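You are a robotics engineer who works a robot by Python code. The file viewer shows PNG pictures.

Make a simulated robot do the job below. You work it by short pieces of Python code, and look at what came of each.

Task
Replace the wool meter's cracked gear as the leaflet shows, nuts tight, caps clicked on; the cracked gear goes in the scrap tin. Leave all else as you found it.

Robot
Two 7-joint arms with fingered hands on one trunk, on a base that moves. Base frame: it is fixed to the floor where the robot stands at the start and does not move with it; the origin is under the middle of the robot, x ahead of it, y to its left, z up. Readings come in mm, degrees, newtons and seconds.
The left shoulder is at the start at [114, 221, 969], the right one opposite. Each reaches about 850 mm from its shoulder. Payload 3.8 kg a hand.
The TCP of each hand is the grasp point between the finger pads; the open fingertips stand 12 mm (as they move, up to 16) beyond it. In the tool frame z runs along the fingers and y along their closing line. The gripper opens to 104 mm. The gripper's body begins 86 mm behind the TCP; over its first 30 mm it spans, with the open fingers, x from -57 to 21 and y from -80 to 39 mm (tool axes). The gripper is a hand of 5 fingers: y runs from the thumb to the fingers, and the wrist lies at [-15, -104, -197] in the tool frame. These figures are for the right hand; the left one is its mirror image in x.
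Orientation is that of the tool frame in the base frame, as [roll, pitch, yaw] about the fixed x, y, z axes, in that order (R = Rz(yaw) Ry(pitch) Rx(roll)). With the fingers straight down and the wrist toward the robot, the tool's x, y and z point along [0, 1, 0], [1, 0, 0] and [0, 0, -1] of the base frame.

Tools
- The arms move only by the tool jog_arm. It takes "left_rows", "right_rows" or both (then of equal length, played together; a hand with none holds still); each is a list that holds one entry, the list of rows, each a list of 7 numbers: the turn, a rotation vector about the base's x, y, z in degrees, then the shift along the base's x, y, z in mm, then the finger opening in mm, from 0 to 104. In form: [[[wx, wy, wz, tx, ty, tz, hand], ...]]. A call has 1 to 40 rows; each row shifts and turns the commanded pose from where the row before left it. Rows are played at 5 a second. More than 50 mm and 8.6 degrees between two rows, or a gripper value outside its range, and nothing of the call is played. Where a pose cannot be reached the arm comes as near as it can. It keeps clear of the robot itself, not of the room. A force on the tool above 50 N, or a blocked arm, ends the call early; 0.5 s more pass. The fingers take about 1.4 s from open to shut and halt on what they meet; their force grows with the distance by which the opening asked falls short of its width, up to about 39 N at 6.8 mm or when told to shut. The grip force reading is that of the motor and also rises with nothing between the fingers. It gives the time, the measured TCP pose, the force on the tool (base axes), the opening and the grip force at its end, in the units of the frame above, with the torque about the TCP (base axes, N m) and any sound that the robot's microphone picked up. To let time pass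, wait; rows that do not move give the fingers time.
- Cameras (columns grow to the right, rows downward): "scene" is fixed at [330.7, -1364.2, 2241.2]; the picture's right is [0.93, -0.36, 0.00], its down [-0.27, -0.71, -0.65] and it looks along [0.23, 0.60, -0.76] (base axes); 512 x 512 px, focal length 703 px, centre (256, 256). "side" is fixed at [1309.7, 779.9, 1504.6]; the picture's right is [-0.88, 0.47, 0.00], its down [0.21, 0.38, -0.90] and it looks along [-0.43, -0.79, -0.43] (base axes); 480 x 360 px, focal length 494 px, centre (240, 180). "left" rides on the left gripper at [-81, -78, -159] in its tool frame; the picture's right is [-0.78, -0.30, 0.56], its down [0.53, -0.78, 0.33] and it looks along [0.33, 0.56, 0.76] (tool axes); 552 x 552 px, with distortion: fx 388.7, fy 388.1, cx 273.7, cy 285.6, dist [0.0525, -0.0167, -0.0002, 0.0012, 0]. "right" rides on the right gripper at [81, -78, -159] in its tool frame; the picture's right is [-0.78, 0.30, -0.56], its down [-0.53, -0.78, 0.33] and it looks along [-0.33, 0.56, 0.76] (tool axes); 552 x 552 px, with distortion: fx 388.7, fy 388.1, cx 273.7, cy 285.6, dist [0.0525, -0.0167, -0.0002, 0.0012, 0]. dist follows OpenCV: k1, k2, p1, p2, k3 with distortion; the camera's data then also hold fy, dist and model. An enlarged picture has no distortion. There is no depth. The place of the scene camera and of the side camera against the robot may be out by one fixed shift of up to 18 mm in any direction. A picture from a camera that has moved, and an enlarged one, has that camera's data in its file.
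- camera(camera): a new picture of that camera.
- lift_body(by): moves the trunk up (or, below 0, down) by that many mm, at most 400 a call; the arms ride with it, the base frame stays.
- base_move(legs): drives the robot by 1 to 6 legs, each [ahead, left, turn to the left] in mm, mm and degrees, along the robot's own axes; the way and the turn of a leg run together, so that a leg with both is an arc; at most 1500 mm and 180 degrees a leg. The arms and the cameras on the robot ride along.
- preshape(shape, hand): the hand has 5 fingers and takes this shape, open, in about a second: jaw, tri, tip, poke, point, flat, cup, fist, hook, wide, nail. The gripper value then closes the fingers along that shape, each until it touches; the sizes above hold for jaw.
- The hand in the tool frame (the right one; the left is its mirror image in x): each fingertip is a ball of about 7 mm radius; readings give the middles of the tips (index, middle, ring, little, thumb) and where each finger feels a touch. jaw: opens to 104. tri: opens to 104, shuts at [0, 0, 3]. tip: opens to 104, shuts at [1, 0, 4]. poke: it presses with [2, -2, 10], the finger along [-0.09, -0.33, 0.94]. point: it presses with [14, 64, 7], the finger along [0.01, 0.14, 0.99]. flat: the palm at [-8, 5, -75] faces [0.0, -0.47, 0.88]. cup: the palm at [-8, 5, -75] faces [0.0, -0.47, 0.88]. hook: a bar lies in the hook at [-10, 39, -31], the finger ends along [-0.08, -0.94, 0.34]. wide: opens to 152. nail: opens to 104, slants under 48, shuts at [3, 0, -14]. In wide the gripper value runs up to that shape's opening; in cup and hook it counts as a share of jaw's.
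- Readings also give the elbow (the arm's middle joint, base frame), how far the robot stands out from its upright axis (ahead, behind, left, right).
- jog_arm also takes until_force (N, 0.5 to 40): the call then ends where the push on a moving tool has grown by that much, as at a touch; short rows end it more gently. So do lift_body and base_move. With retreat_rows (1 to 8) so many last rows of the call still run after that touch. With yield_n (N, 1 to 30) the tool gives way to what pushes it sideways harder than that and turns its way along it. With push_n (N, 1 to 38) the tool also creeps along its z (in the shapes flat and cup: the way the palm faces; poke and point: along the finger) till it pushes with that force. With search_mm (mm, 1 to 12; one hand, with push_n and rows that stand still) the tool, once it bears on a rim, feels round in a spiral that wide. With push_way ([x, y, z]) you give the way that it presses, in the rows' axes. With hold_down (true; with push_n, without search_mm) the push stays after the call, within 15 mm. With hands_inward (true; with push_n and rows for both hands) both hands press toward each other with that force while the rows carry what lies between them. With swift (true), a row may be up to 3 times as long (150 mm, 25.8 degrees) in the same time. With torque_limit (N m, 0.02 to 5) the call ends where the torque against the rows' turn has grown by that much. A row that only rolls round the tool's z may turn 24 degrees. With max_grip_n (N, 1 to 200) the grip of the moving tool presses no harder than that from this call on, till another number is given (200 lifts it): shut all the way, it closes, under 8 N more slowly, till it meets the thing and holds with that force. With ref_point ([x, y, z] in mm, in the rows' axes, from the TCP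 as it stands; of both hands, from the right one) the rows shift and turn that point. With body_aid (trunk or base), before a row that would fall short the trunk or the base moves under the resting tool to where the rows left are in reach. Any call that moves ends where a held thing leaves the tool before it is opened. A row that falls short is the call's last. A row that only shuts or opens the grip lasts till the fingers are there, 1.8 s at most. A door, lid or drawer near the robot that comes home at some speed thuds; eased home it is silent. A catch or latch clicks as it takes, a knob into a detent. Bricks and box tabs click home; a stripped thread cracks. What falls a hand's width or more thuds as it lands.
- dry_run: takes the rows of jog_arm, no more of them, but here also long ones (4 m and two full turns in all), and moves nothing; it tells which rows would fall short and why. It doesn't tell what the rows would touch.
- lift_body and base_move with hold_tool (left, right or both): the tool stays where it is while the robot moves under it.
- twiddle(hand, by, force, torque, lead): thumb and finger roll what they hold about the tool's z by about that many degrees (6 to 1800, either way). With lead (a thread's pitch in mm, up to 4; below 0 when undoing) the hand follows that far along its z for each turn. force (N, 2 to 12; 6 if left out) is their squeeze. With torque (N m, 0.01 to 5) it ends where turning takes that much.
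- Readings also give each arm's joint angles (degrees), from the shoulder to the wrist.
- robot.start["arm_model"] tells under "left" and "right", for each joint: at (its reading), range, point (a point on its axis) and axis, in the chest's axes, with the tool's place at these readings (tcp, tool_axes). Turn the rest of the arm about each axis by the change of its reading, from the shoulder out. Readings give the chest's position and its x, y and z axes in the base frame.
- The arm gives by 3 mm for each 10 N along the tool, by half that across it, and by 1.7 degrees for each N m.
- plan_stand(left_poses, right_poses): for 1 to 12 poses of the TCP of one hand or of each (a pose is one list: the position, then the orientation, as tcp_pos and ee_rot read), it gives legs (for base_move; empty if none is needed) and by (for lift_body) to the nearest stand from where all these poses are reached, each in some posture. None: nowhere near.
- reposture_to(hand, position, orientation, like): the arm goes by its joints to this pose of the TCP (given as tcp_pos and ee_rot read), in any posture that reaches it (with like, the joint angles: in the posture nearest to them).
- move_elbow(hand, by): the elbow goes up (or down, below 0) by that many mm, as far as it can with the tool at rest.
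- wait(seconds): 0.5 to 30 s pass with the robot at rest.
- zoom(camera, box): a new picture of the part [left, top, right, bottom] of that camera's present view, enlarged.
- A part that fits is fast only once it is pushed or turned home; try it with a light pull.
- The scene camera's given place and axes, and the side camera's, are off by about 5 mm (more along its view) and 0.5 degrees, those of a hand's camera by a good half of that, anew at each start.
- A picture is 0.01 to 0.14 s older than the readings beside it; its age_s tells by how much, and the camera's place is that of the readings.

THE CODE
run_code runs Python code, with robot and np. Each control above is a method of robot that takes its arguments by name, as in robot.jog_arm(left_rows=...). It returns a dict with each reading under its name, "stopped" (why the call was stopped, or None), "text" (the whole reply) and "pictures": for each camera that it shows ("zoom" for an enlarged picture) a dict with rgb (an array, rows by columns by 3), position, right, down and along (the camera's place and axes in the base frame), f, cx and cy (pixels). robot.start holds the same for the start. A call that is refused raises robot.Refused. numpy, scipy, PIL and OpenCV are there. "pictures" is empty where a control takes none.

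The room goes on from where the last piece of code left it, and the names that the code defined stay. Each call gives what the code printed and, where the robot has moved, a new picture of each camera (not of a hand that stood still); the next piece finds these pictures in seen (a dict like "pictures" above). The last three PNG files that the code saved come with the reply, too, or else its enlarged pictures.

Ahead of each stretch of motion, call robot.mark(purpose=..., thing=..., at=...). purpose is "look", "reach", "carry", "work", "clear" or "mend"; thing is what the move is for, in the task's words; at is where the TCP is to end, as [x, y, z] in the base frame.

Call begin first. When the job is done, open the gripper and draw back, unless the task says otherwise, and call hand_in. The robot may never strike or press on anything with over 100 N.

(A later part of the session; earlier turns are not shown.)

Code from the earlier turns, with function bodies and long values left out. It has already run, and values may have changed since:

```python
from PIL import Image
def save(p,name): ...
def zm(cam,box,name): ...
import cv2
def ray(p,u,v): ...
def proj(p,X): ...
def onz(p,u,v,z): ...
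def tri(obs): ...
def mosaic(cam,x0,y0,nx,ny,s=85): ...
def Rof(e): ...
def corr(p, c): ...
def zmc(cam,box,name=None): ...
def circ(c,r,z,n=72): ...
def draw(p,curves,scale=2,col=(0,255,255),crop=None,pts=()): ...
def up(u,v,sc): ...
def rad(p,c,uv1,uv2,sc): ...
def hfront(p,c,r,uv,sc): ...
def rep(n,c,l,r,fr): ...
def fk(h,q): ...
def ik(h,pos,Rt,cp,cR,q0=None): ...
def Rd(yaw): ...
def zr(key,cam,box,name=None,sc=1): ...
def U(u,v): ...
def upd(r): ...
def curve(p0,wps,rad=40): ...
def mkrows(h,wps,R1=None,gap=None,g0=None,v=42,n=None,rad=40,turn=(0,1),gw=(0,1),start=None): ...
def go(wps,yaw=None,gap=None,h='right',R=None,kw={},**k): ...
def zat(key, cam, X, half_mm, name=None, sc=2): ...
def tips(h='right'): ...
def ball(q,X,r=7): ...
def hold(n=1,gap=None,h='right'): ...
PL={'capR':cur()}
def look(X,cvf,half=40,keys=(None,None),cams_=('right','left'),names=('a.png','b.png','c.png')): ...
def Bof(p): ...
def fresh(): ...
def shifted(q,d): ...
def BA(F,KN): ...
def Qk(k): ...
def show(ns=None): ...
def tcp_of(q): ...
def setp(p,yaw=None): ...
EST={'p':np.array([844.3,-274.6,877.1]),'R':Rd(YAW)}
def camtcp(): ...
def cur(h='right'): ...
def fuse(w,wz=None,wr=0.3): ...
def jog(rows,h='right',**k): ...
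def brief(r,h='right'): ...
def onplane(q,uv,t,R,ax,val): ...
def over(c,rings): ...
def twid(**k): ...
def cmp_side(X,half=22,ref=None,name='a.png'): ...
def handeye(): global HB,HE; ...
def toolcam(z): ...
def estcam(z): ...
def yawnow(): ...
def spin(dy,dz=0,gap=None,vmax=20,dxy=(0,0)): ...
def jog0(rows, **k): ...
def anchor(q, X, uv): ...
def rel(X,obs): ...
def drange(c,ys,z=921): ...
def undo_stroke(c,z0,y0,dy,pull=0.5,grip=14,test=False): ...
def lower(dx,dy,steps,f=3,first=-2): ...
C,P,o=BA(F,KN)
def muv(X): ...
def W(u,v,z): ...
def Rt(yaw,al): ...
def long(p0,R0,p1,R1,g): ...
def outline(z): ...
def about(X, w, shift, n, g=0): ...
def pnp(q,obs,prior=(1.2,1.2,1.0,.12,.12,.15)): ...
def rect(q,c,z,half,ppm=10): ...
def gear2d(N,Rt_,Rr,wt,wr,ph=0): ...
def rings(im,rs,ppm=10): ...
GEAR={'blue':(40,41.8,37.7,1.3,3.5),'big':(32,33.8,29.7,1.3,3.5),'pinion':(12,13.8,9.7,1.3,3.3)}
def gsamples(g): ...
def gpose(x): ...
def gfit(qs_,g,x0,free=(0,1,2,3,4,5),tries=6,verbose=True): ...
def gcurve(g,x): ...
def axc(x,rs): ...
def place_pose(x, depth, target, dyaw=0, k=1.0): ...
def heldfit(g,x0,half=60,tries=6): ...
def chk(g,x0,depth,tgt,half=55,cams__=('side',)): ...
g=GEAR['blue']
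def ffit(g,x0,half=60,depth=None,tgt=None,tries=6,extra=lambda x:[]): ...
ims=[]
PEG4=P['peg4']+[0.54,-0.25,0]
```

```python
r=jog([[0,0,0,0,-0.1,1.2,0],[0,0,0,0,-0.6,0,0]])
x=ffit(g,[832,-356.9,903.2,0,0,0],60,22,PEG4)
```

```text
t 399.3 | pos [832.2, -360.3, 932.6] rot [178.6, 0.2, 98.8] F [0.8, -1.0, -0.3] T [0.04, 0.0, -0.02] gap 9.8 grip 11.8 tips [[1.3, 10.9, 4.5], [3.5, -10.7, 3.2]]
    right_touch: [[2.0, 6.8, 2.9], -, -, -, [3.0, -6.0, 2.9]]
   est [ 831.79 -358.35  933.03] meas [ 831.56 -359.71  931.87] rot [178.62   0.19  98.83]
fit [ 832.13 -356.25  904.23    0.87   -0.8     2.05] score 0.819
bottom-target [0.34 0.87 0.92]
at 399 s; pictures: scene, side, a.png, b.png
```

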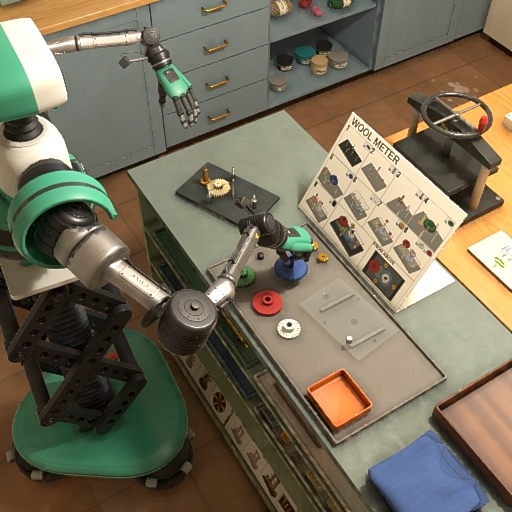

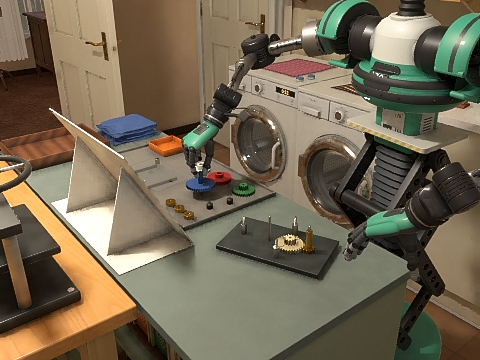

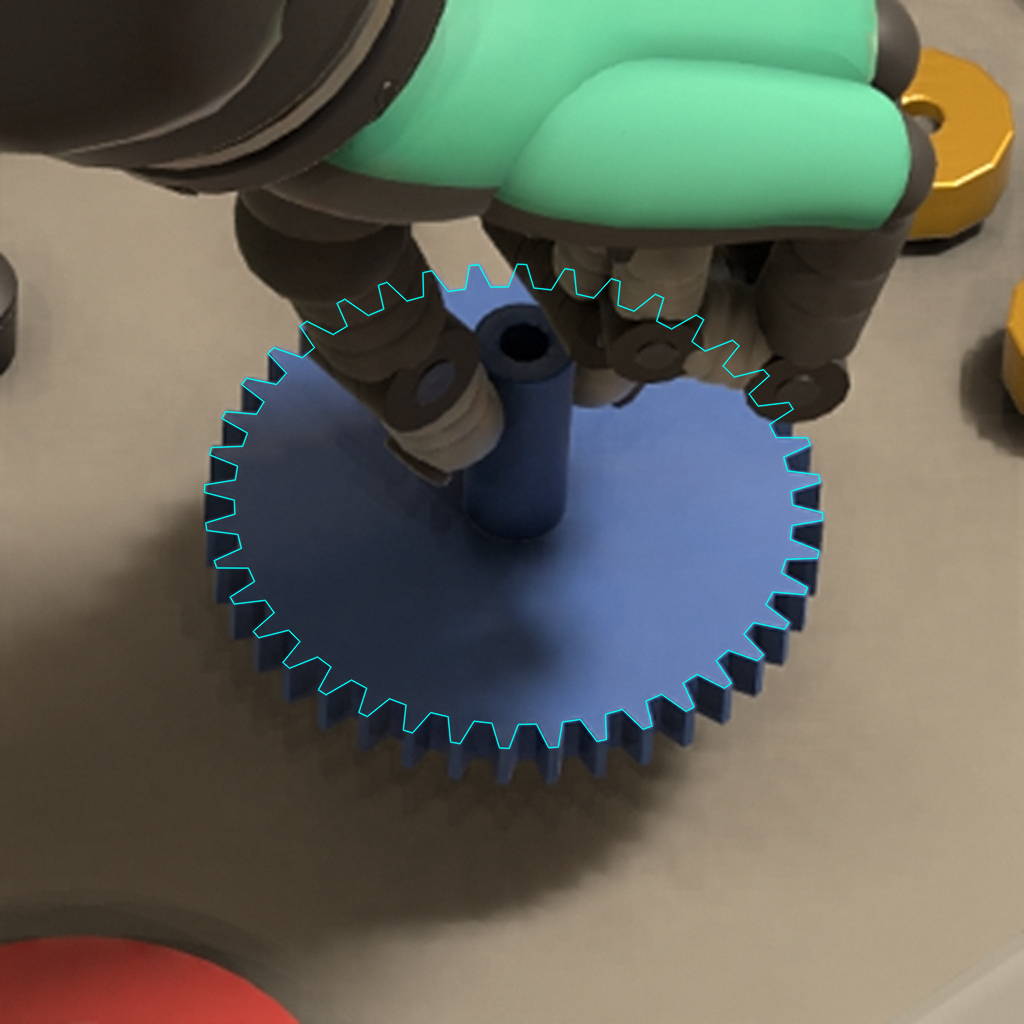

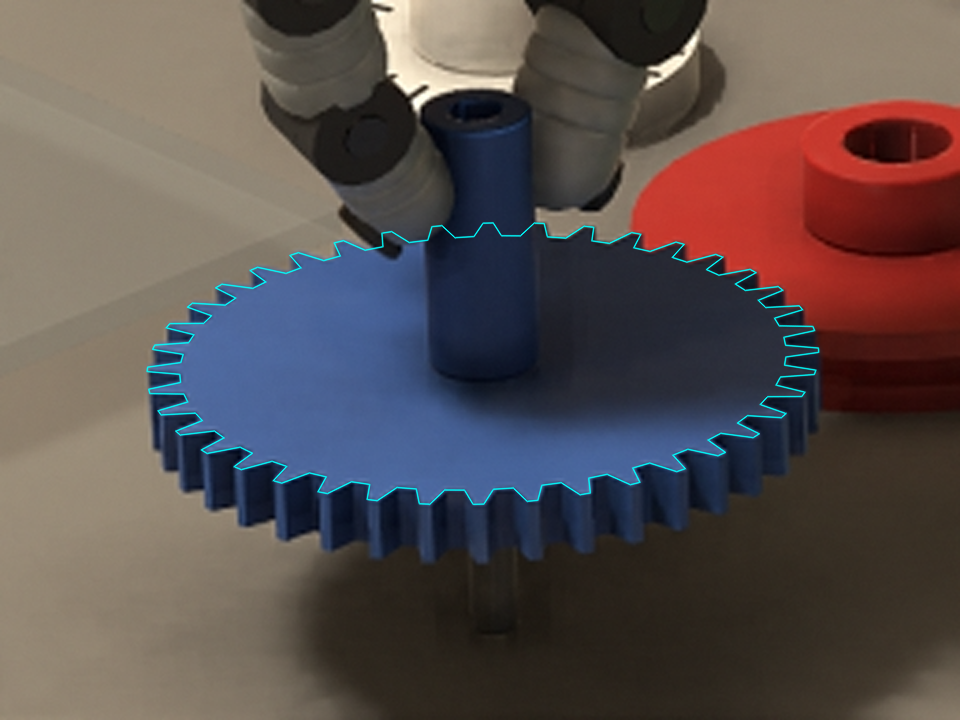

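```python
r=jog([[0,0,0,-0.35,-0.95,0,0]])
x=ffit(g,[831.8,-357.2,904.2,0.8,-0.8,0],60,22,PEG4)
```

```text
t 400.0 | pos [831.3, -360.0, 932.5] rot [178.6, 0.2, 98.8] F [-0.3, 0.0, -1.1] T [0.05, 0.05, 0.02] gap 9.7 grip 12.1 tips [[1.3, 10.9, 4.5], [1.0, -11.1, 3.1]]
    right_touch: [[1.9, 7.1, 4.1], -, -, -, [1.9, -5.1, 3.3]]
   est [ 831.55 -359.3   932.87] meas [ 831.89 -359.31  932.42] rot [178.62   0.19  98.82]
fit [ 831.98 -357.74  903.84    0.73   -0.64    4.7 ] score 0.850
bottom-target [ 0.12 -0.68  0.53]
at 400 s; pictures: scene, side, a.png, b.png
```

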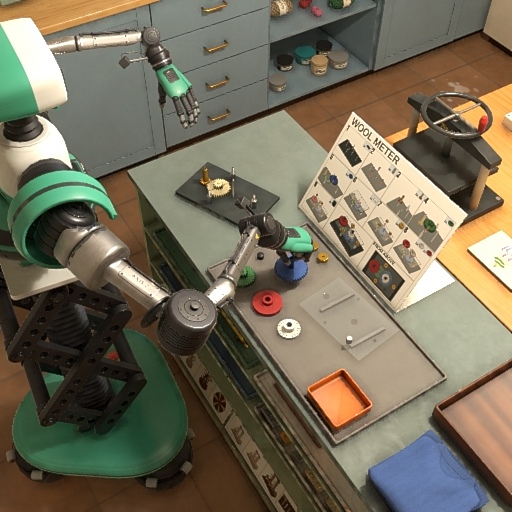

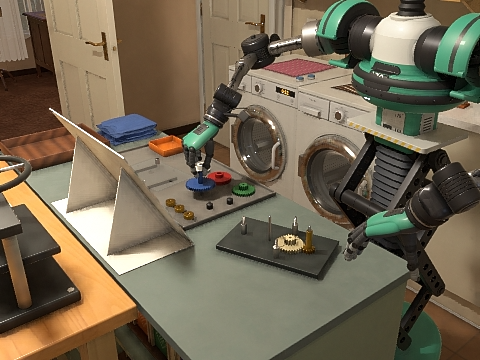

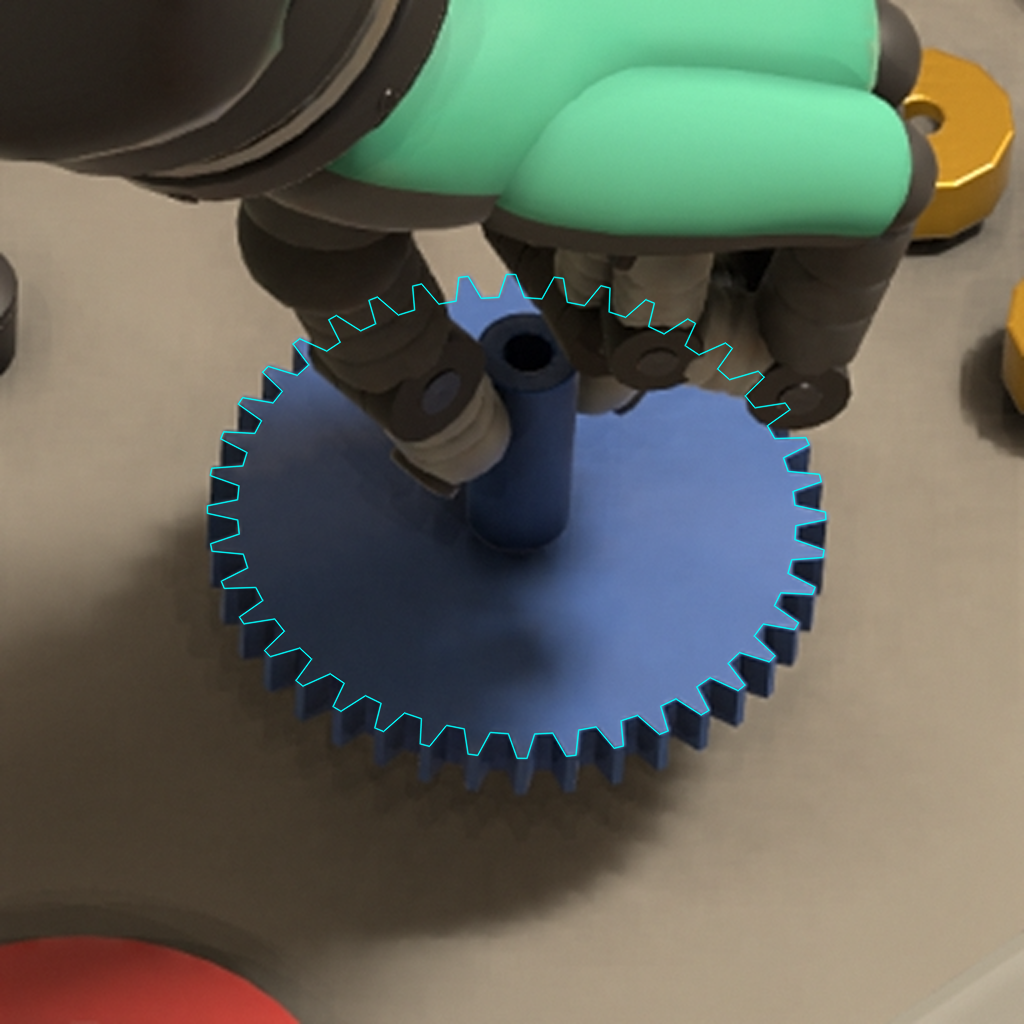

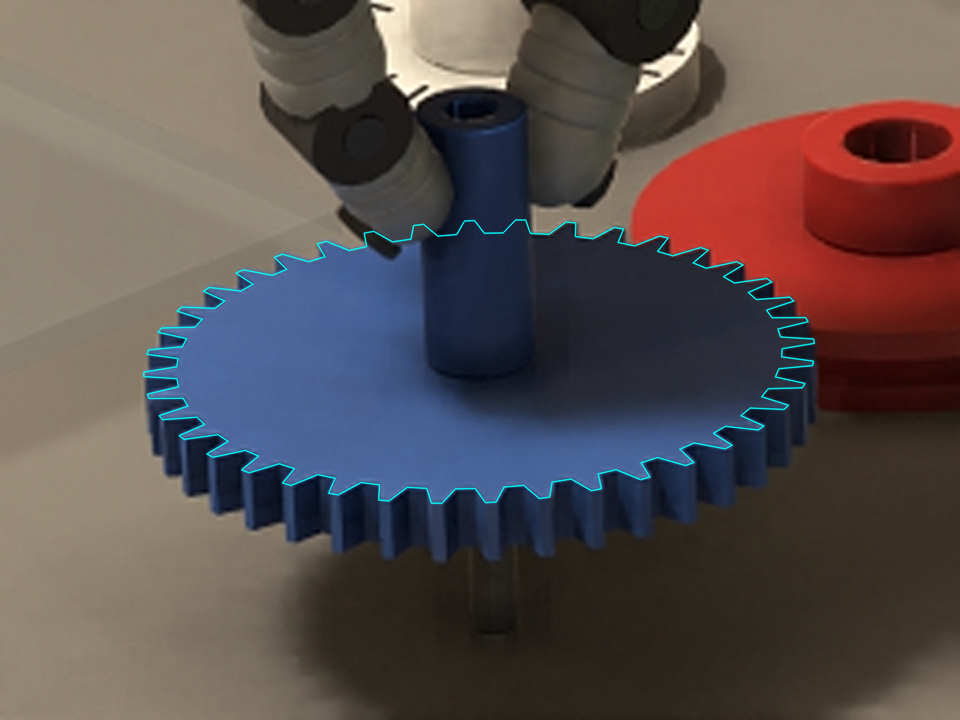

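```python
r=jog([[0,0,0,-0.05,0.4,-0.6,0],[0,0,0,0,0,-0.8,0],[0,0,0,0,0,-0.8,0],[0,0,0,0,0,-1,0],[0,0,0,0,0,-2,0],[0,0,0,0,0,-3,0],[0,0,0,0,0,-3,0],[0,0,0,0,0,-3,0],[0,0,0,0,0,-2,0],[0,0,0,0,0,-1.5,0],[0,0,0,0,0,-1.5,0]],until_force=3)
x=ffit(g,[832,-356.8,EST['p'][2]-28.8,0.5,0,0],60,22,PEG4)
```

```text
t 401.7 | pos [830.8, -360.9, 930.1] rot [178.6, 0.2, 98.8] F [0.9, 0.3, -0.5] T [0.03, -0.01, 0.01] gap 9.7 grip 12.0 tips [[1.3, 10.9, 4.5], [1.0, -11.1, 3.1]]
    right_touch: [[1.4, 6.6, 3.9], -, -, -, [2.0, -5.4, 3.0]]
    stopped in row 6 (right hand): the force on the tool changed by as much as was asked; the commanded pose now lies on the row's line, as far along as the tool got
   est [ 831.24 -359.98  930.57] meas [ 831.24 -359.98  930.57] rot [178.61   0.2   98.82]
fit [ 832.23 -357.58  901.96    0.83   -0.51    5.05] score 0.842
bottom-target [ 0.33 -0.48 -1.35]
at 402 s; pictures: scene, side, a.png, b.png
```

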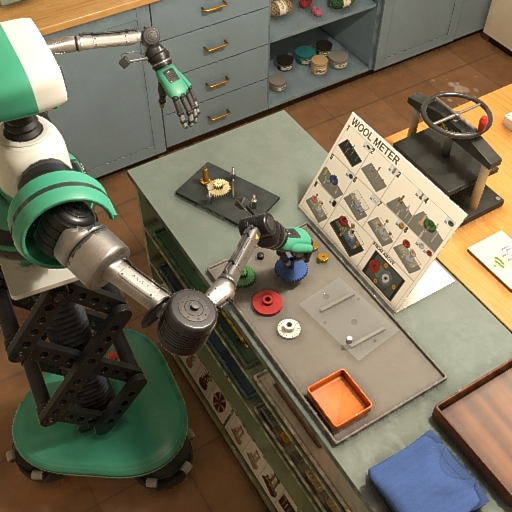

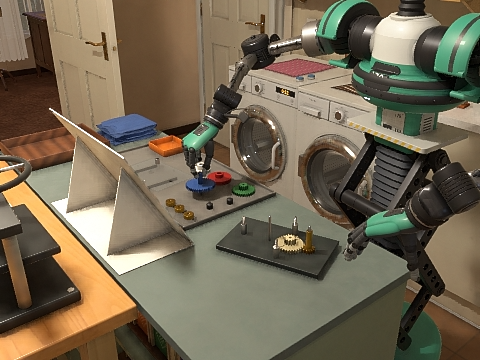

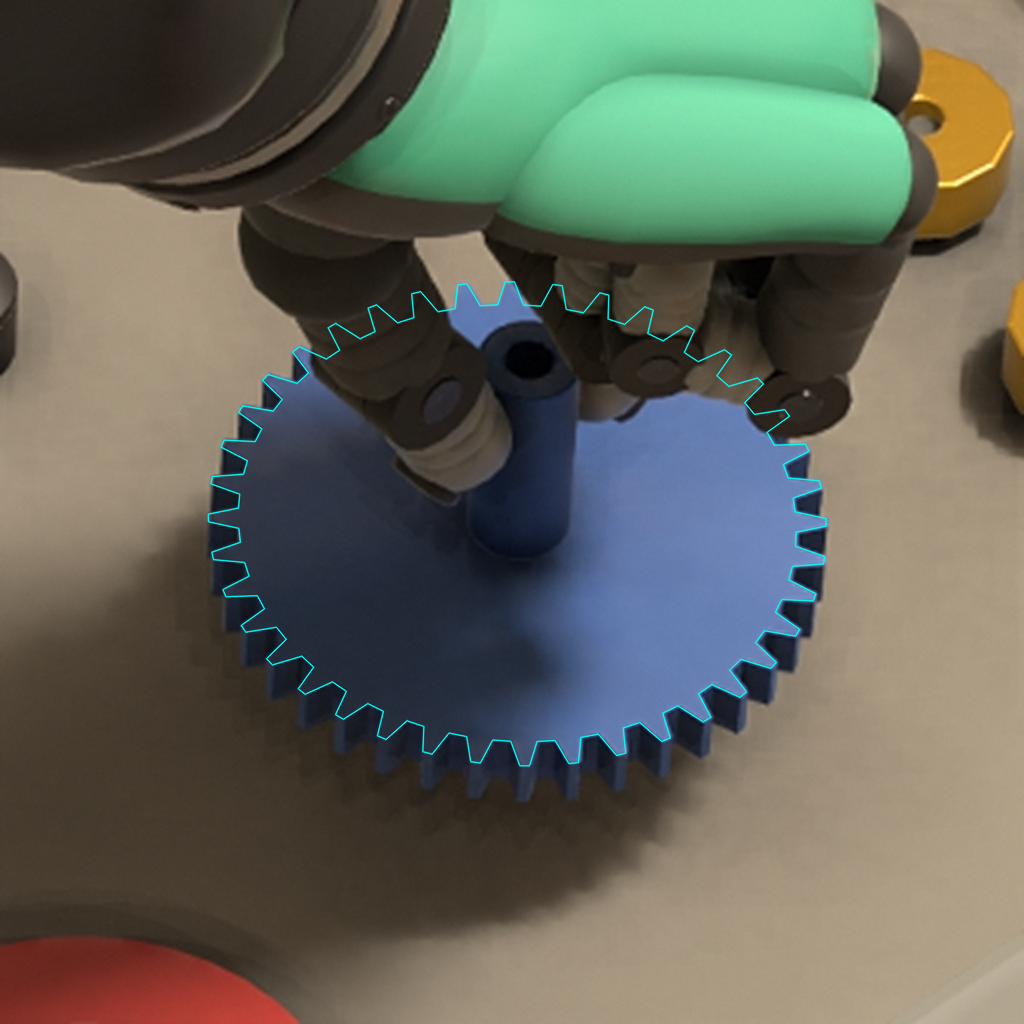

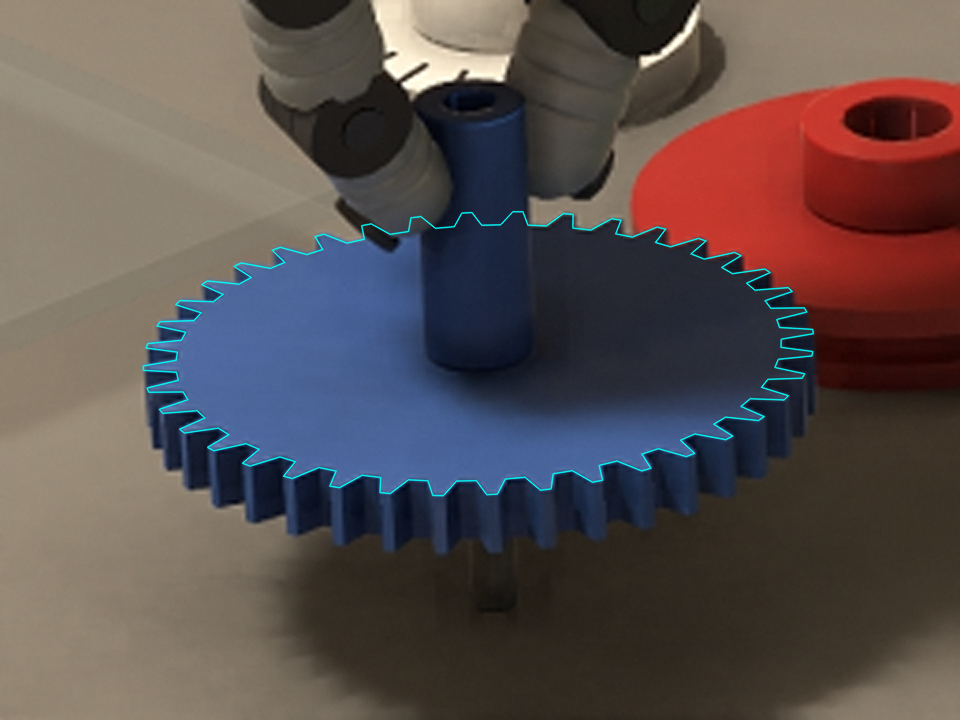

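```python
r=jog([[0,0,0,-0.3,0.4,0.5,0],[0,0,0,-0.15,0.2,-0.3,0],[0,0,0,-0.1,0.15,-0.5,0],[0,0,0,0,0,-0.8,0],[0,0,0,0,0,-1,0],[0,0,0,0,0,-2,0],[0,0,0,0,0,-3,0],[0,0,0,0,0,-3,0],[0,0,0,0,0,-3,0],[0,0,0,0,0,-2,0],[0,0,0,0,0,-1.5,0],[0,0,0,0,0,-1.5,0]],until_force=4)
x=ffit(g,[832,-356.8,EST['p'][2]-28.8,0.5,0,0],60,22,PEG4)
```

```text
t 404.9 | pos [830.9, -358.7, 914.6] rot [178.6, 0.2, 98.8] F [0.4, 1.2, 0.4] T [-0.01, 0.0, 0.01] gap 9.9 grip 12.0 tips [[1.3, 10.9, 4.5], [0.9, -11.5, 3.2]]
    right_touch: [[2.2, 7.2, 3.4], -, -, -, [1.7, -6.1, 1.7]]
    stopped in row 12 (right hand): the force on the tool changed by as much as was asked; the commanded pose now lies on the row's line, as far along as the tool got
   est [ 830.93 -358.34  914.38] meas [ 830.93 -358.34  914.38] rot [178.61   0.2   98.81]
fit [ 832.01 -357.3   886.32   -0.06   -0.2     8.34] score 0.846
bottom-target [ -0.02  -0.54 -16.99]
at 405 s; pictures: scene, right, side, a.png, b.png
```

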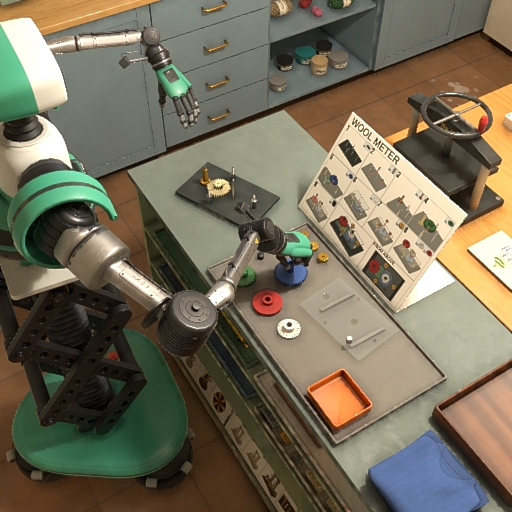

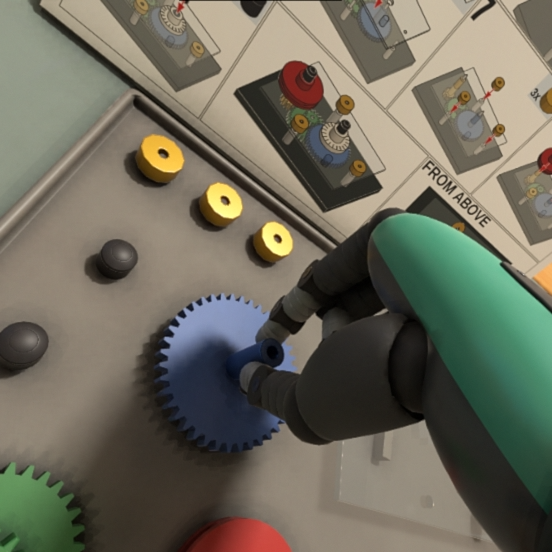

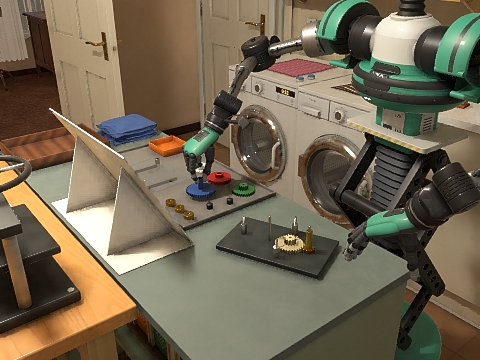

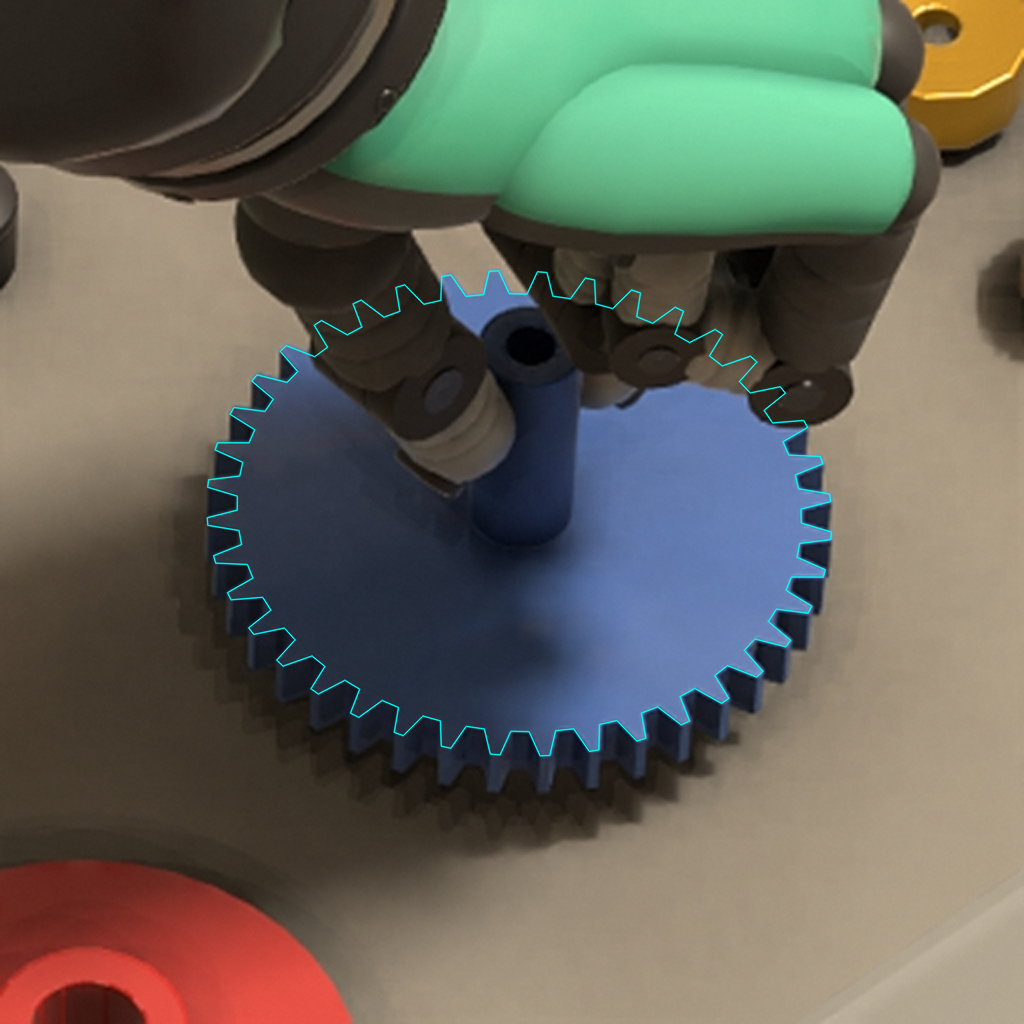

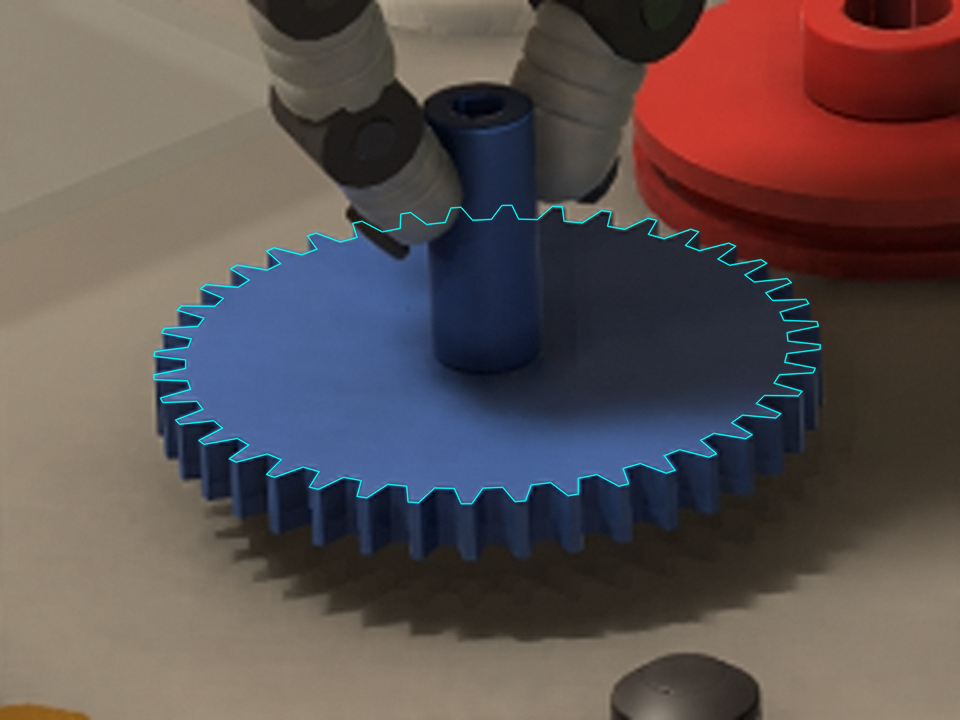

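```python
PL['blue']=cur();XBLUE=x.copy()
t,R=cur();Hc=t+R@np.array([-15,0,-40])
qa=zat('hs','scene',Hc,95,'a.png');qb=zat('hi','side',Hc,110,'b.png');qc=zat('hl','left',Hc,110,'c.png')
print(t,R)
```

```text
[ 830.93 -358.34  914.38] [[-0.15  0.99  0.02]
 [ 0.99  0.15  0.  ]
 [-0.    0.02 -1.  ]]
at 405 s; pictures: a.png, b.png, c.png
```

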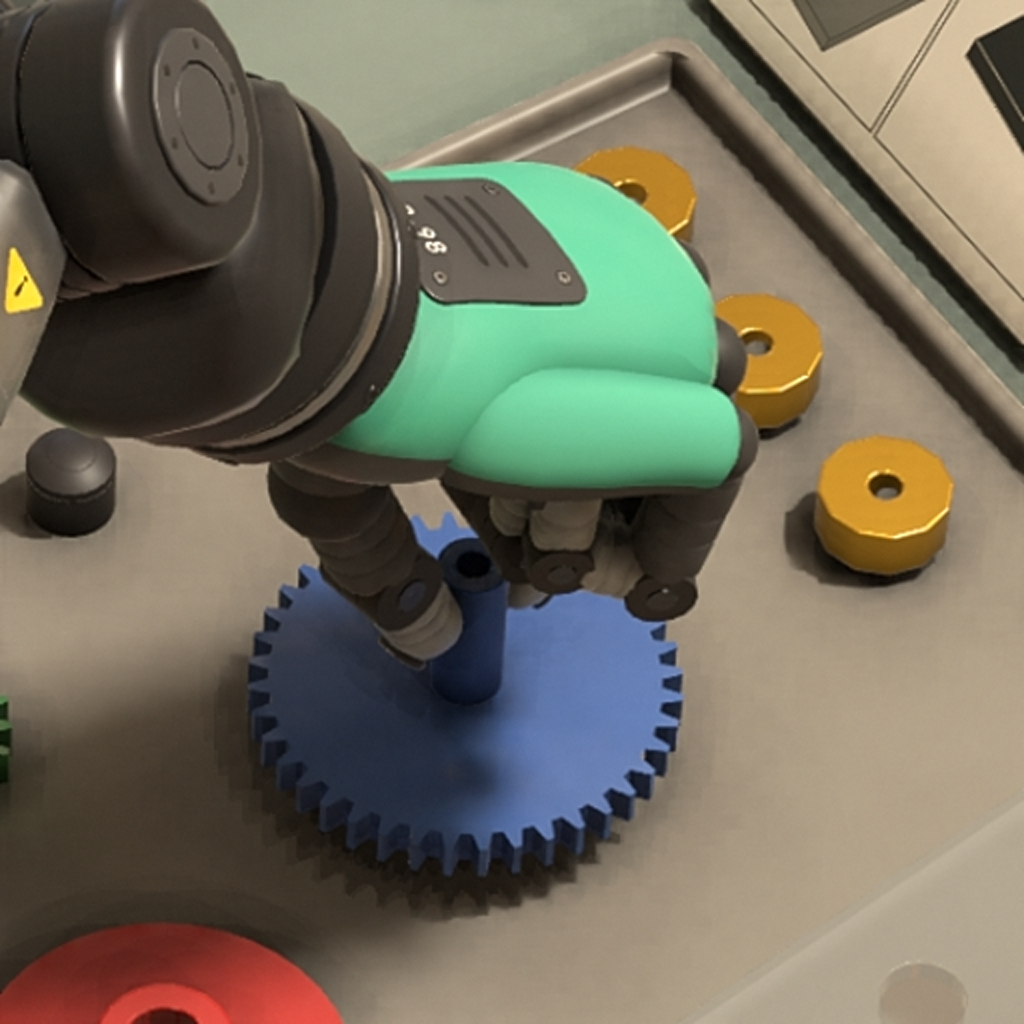

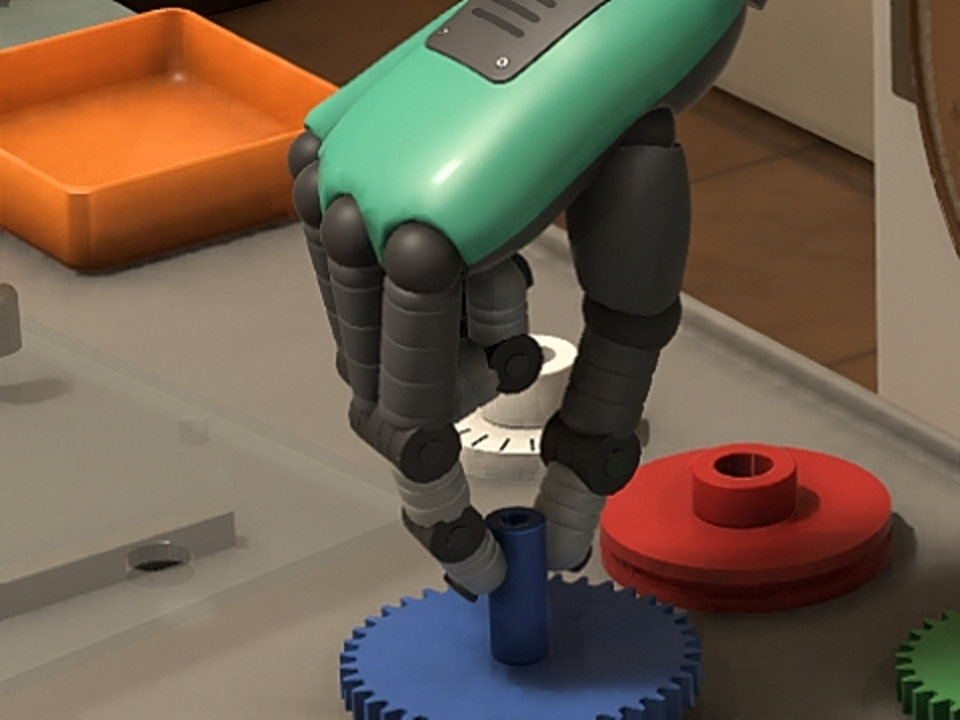

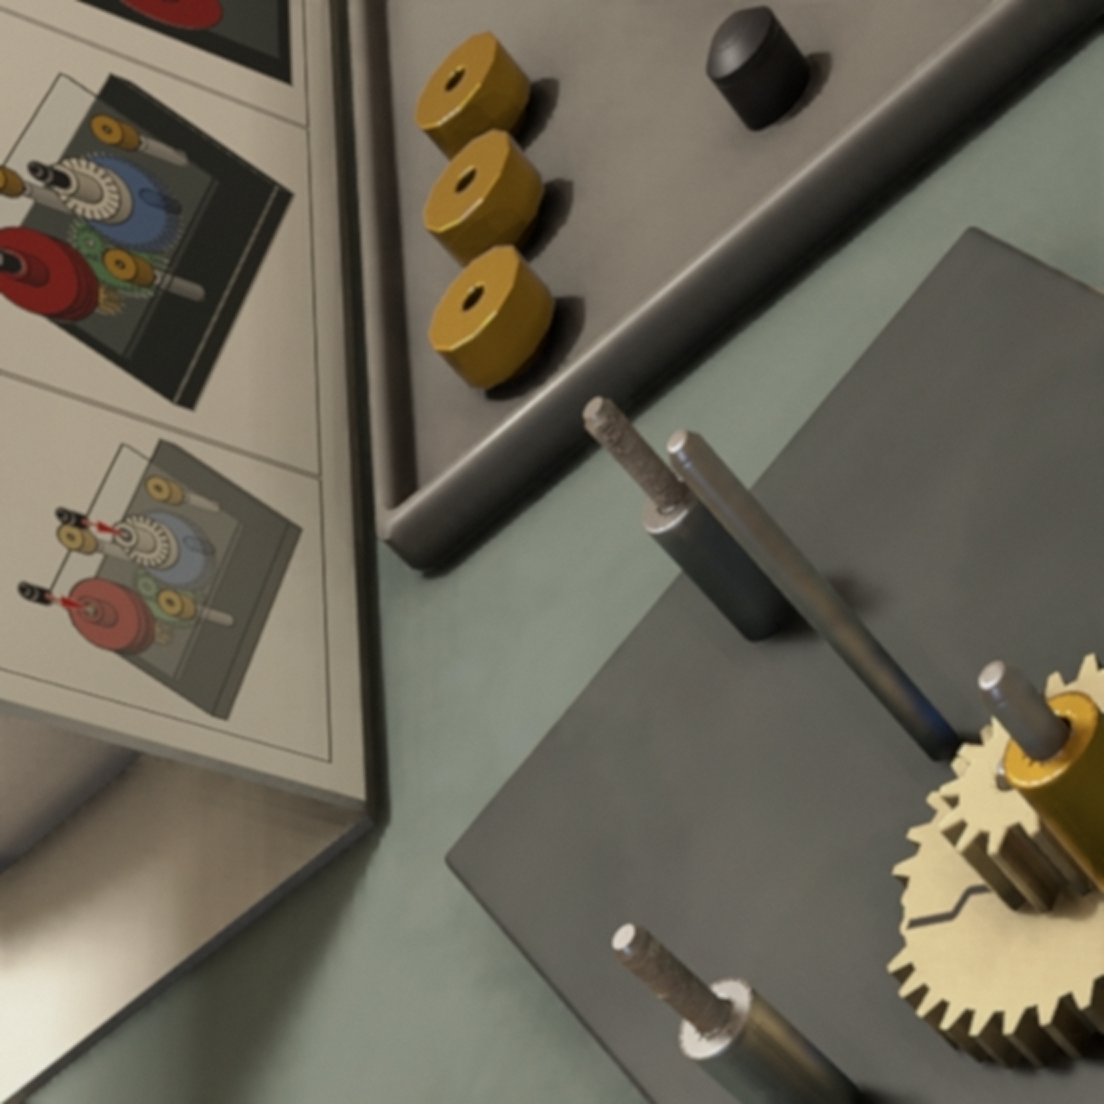

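```python
def onx(q,u,v,xt):
    t,R=PL['blue'];o=R.T@(q['position']-t);d=R.T@ray(q,*U(u,v));return o+d*(xt-o[0])/d[0]
for nm,q,u,v,xt in [('litPIP',qa,662,597,-51),('litDIP',qa,563,572,-47),('litMCP',qa,735,440,-50),('thIP',qa,410,595,-9),('ixPIP',qb,432,453,17),('ixDIP',qb,455,538,12),('ixMCP',qb,420,255,14),('midDIP',qb,515,363,-2),('thIP',qb,612,462,12),('thMCP',qb,632,320,3),('midPIP',qb,372,420,-8),('ringPIP',qb,352,368,-26)]:
    print(nm,onx(q,u,v,xt))
gb,gp=GEAR['big'],GEAR['pinion']
xc=ffit(gb,[*P['pin'][:2],883,0,0,0],48)
qs,qi=Qk('tscene'),Qk('tside')
xp=gfit([qs,qi],gp,[xc[0],xc[1],897.5,0,0,0],free=(0,1,2,5))
for q,n in((qs,'a.png'),(qi,'b.png')): Image.fromarray(draw(q,[gcurve(gb,xc),gcurve(gp,xp)],2)).save(n)
```

```text
litPIP [-51.     8.72 -46.47]
litDIP [-47.   -10.72 -61.85]
litMCP [-50.    23.56 -80.99]
thIP [ -9.   -18.98 -20.42]
ixPIP [ 17.    32.52 -36.52]
ixDIP [ 12.    24.11 -11.61]
ixMCP [ 14.    32.19 -82.73]
midDIP [ -2.    -1.79 -43.  ]
thIP [ 12.   -18.35 -19.22]
thMCP [  3.   -30.39 -48.28]
midPIP [ -8.    32.65 -35.58]
ringPIP [-26.    26.65 -40.48]
fit [765.25  -6.39 883.81   0.01  -0.18   3.36] score 1.225
fit [765.3   -6.54 897.77   0.     0.    12.79] score 1.177
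at 405 s; pictures: a.png, b.png
```

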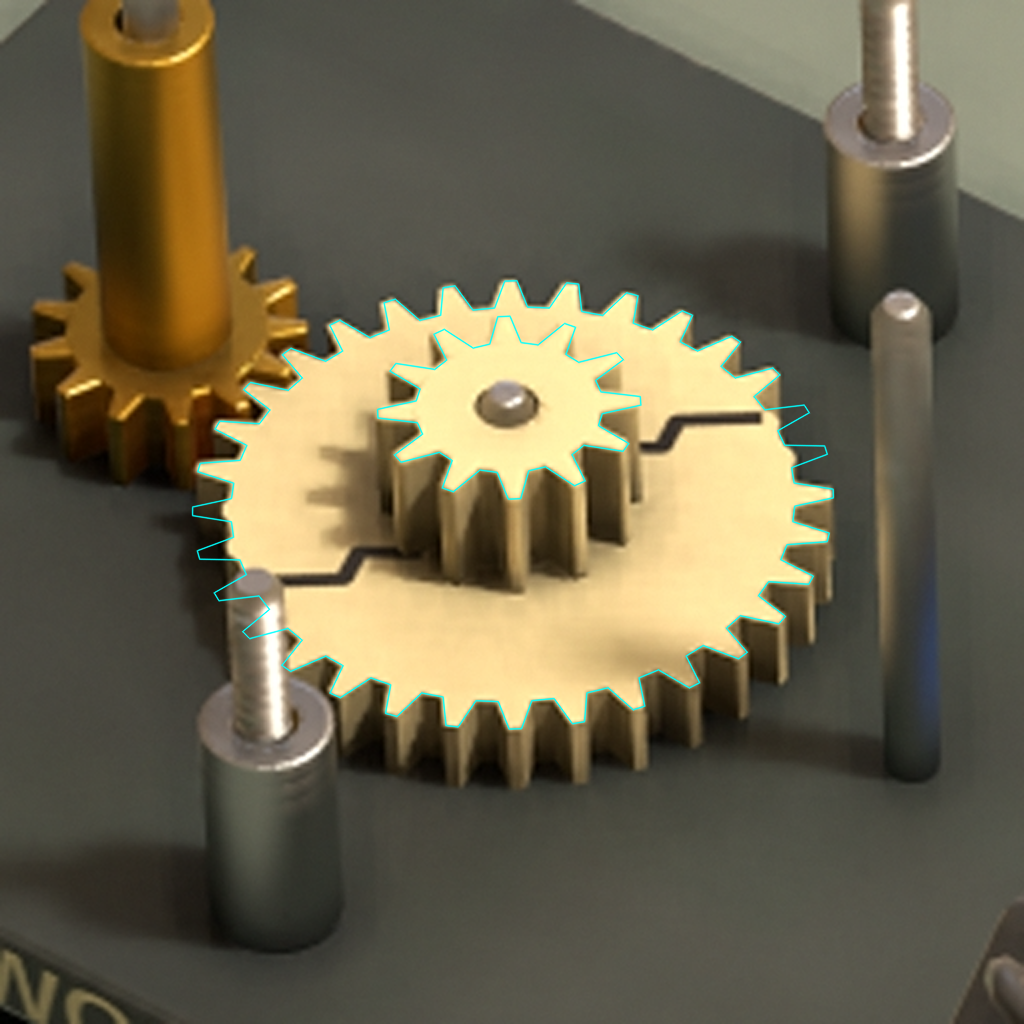

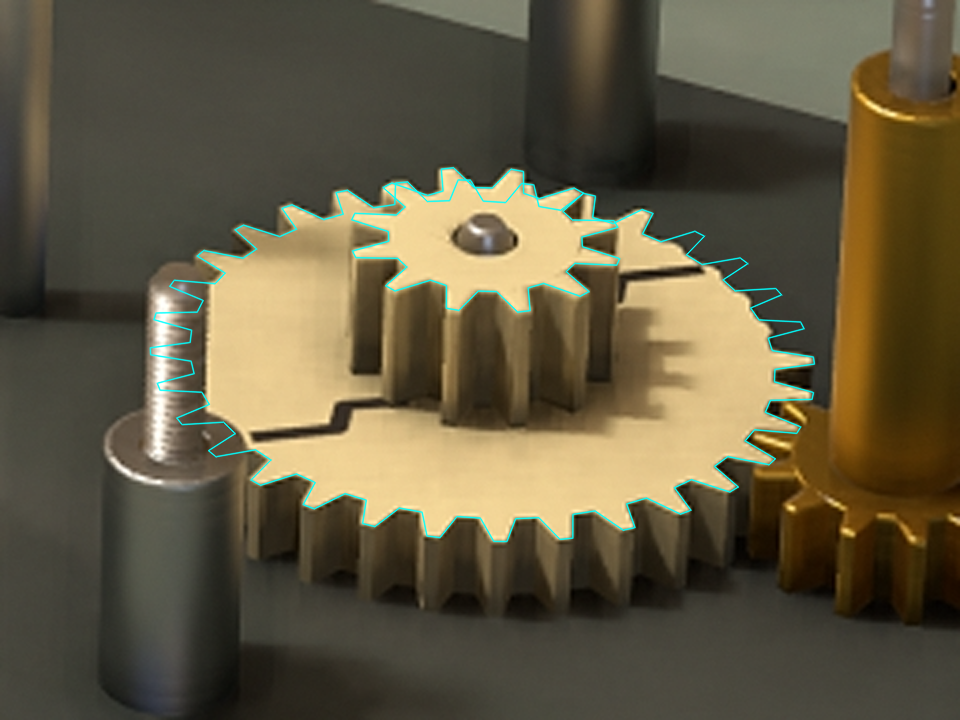

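```python
XCREAM=xc.copy();PINF=np.array([765.28,-6.47,898.7])
def tcpfor(X,R,pc=(0.6,-0.3,0)): return np.array(X,float)-R@np.array(pc)
robot.mark(purpose='clear',thing='blue gear',at=[831,-358,950])
jog(hold(1,26))
p,_=cur();T=tcpfor([765.2,-6.7,916],Rd(147.8))
robot.mark(purpose='reach',thing='cracked gear',at=[T[0],T[1],897.3])
r=go([[p[0],p[1],985],[T[0],T[1],985],T],147.8,37,rad=35,turn=(0.12,0.75),gw=(0.1,0.6))
o=look([765.2,-6.7,905],over(PINF,[(13.8,897.8)]),45,cams_=('right','left','side'))
```

```text
t 406.4 | pos [830.9, -358.7, 914.1] rot [178.6, 0.2, 98.8] F [0.3, 0.0, 0.1] T [0.0, 0.02, 0.01] gap 26.1 grip 0.1 tips [[1.5, 20.3, 4.2], [-0.4, -20.4, 2.7]]
    right_mean force: [-0.01, 0.03, 0.44]
   est [ 830.93 -358.34  914.25] meas [ 830.94 -358.35  913.86] rot [178.61   0.2   98.81]
t 409.7 | pos [764.9, -8.2, 915.8] rot [-179.7, 0.2, 147.8] F [-0.7, 0.7, -1.1] T [0.03, 0.02, 0.03] gap 35.9 grip 0.0 tips [[0.3, 24.9, 4.2], [-0.3, -26.0, 2.6]]
   est [765.59  -7.35 916.08] meas [764.77  -9.11 916.31] rot [-179.91    0.06  147.8 ]
at 410 s; pictures: scene, right, side, a.png, b.png, c.png
```

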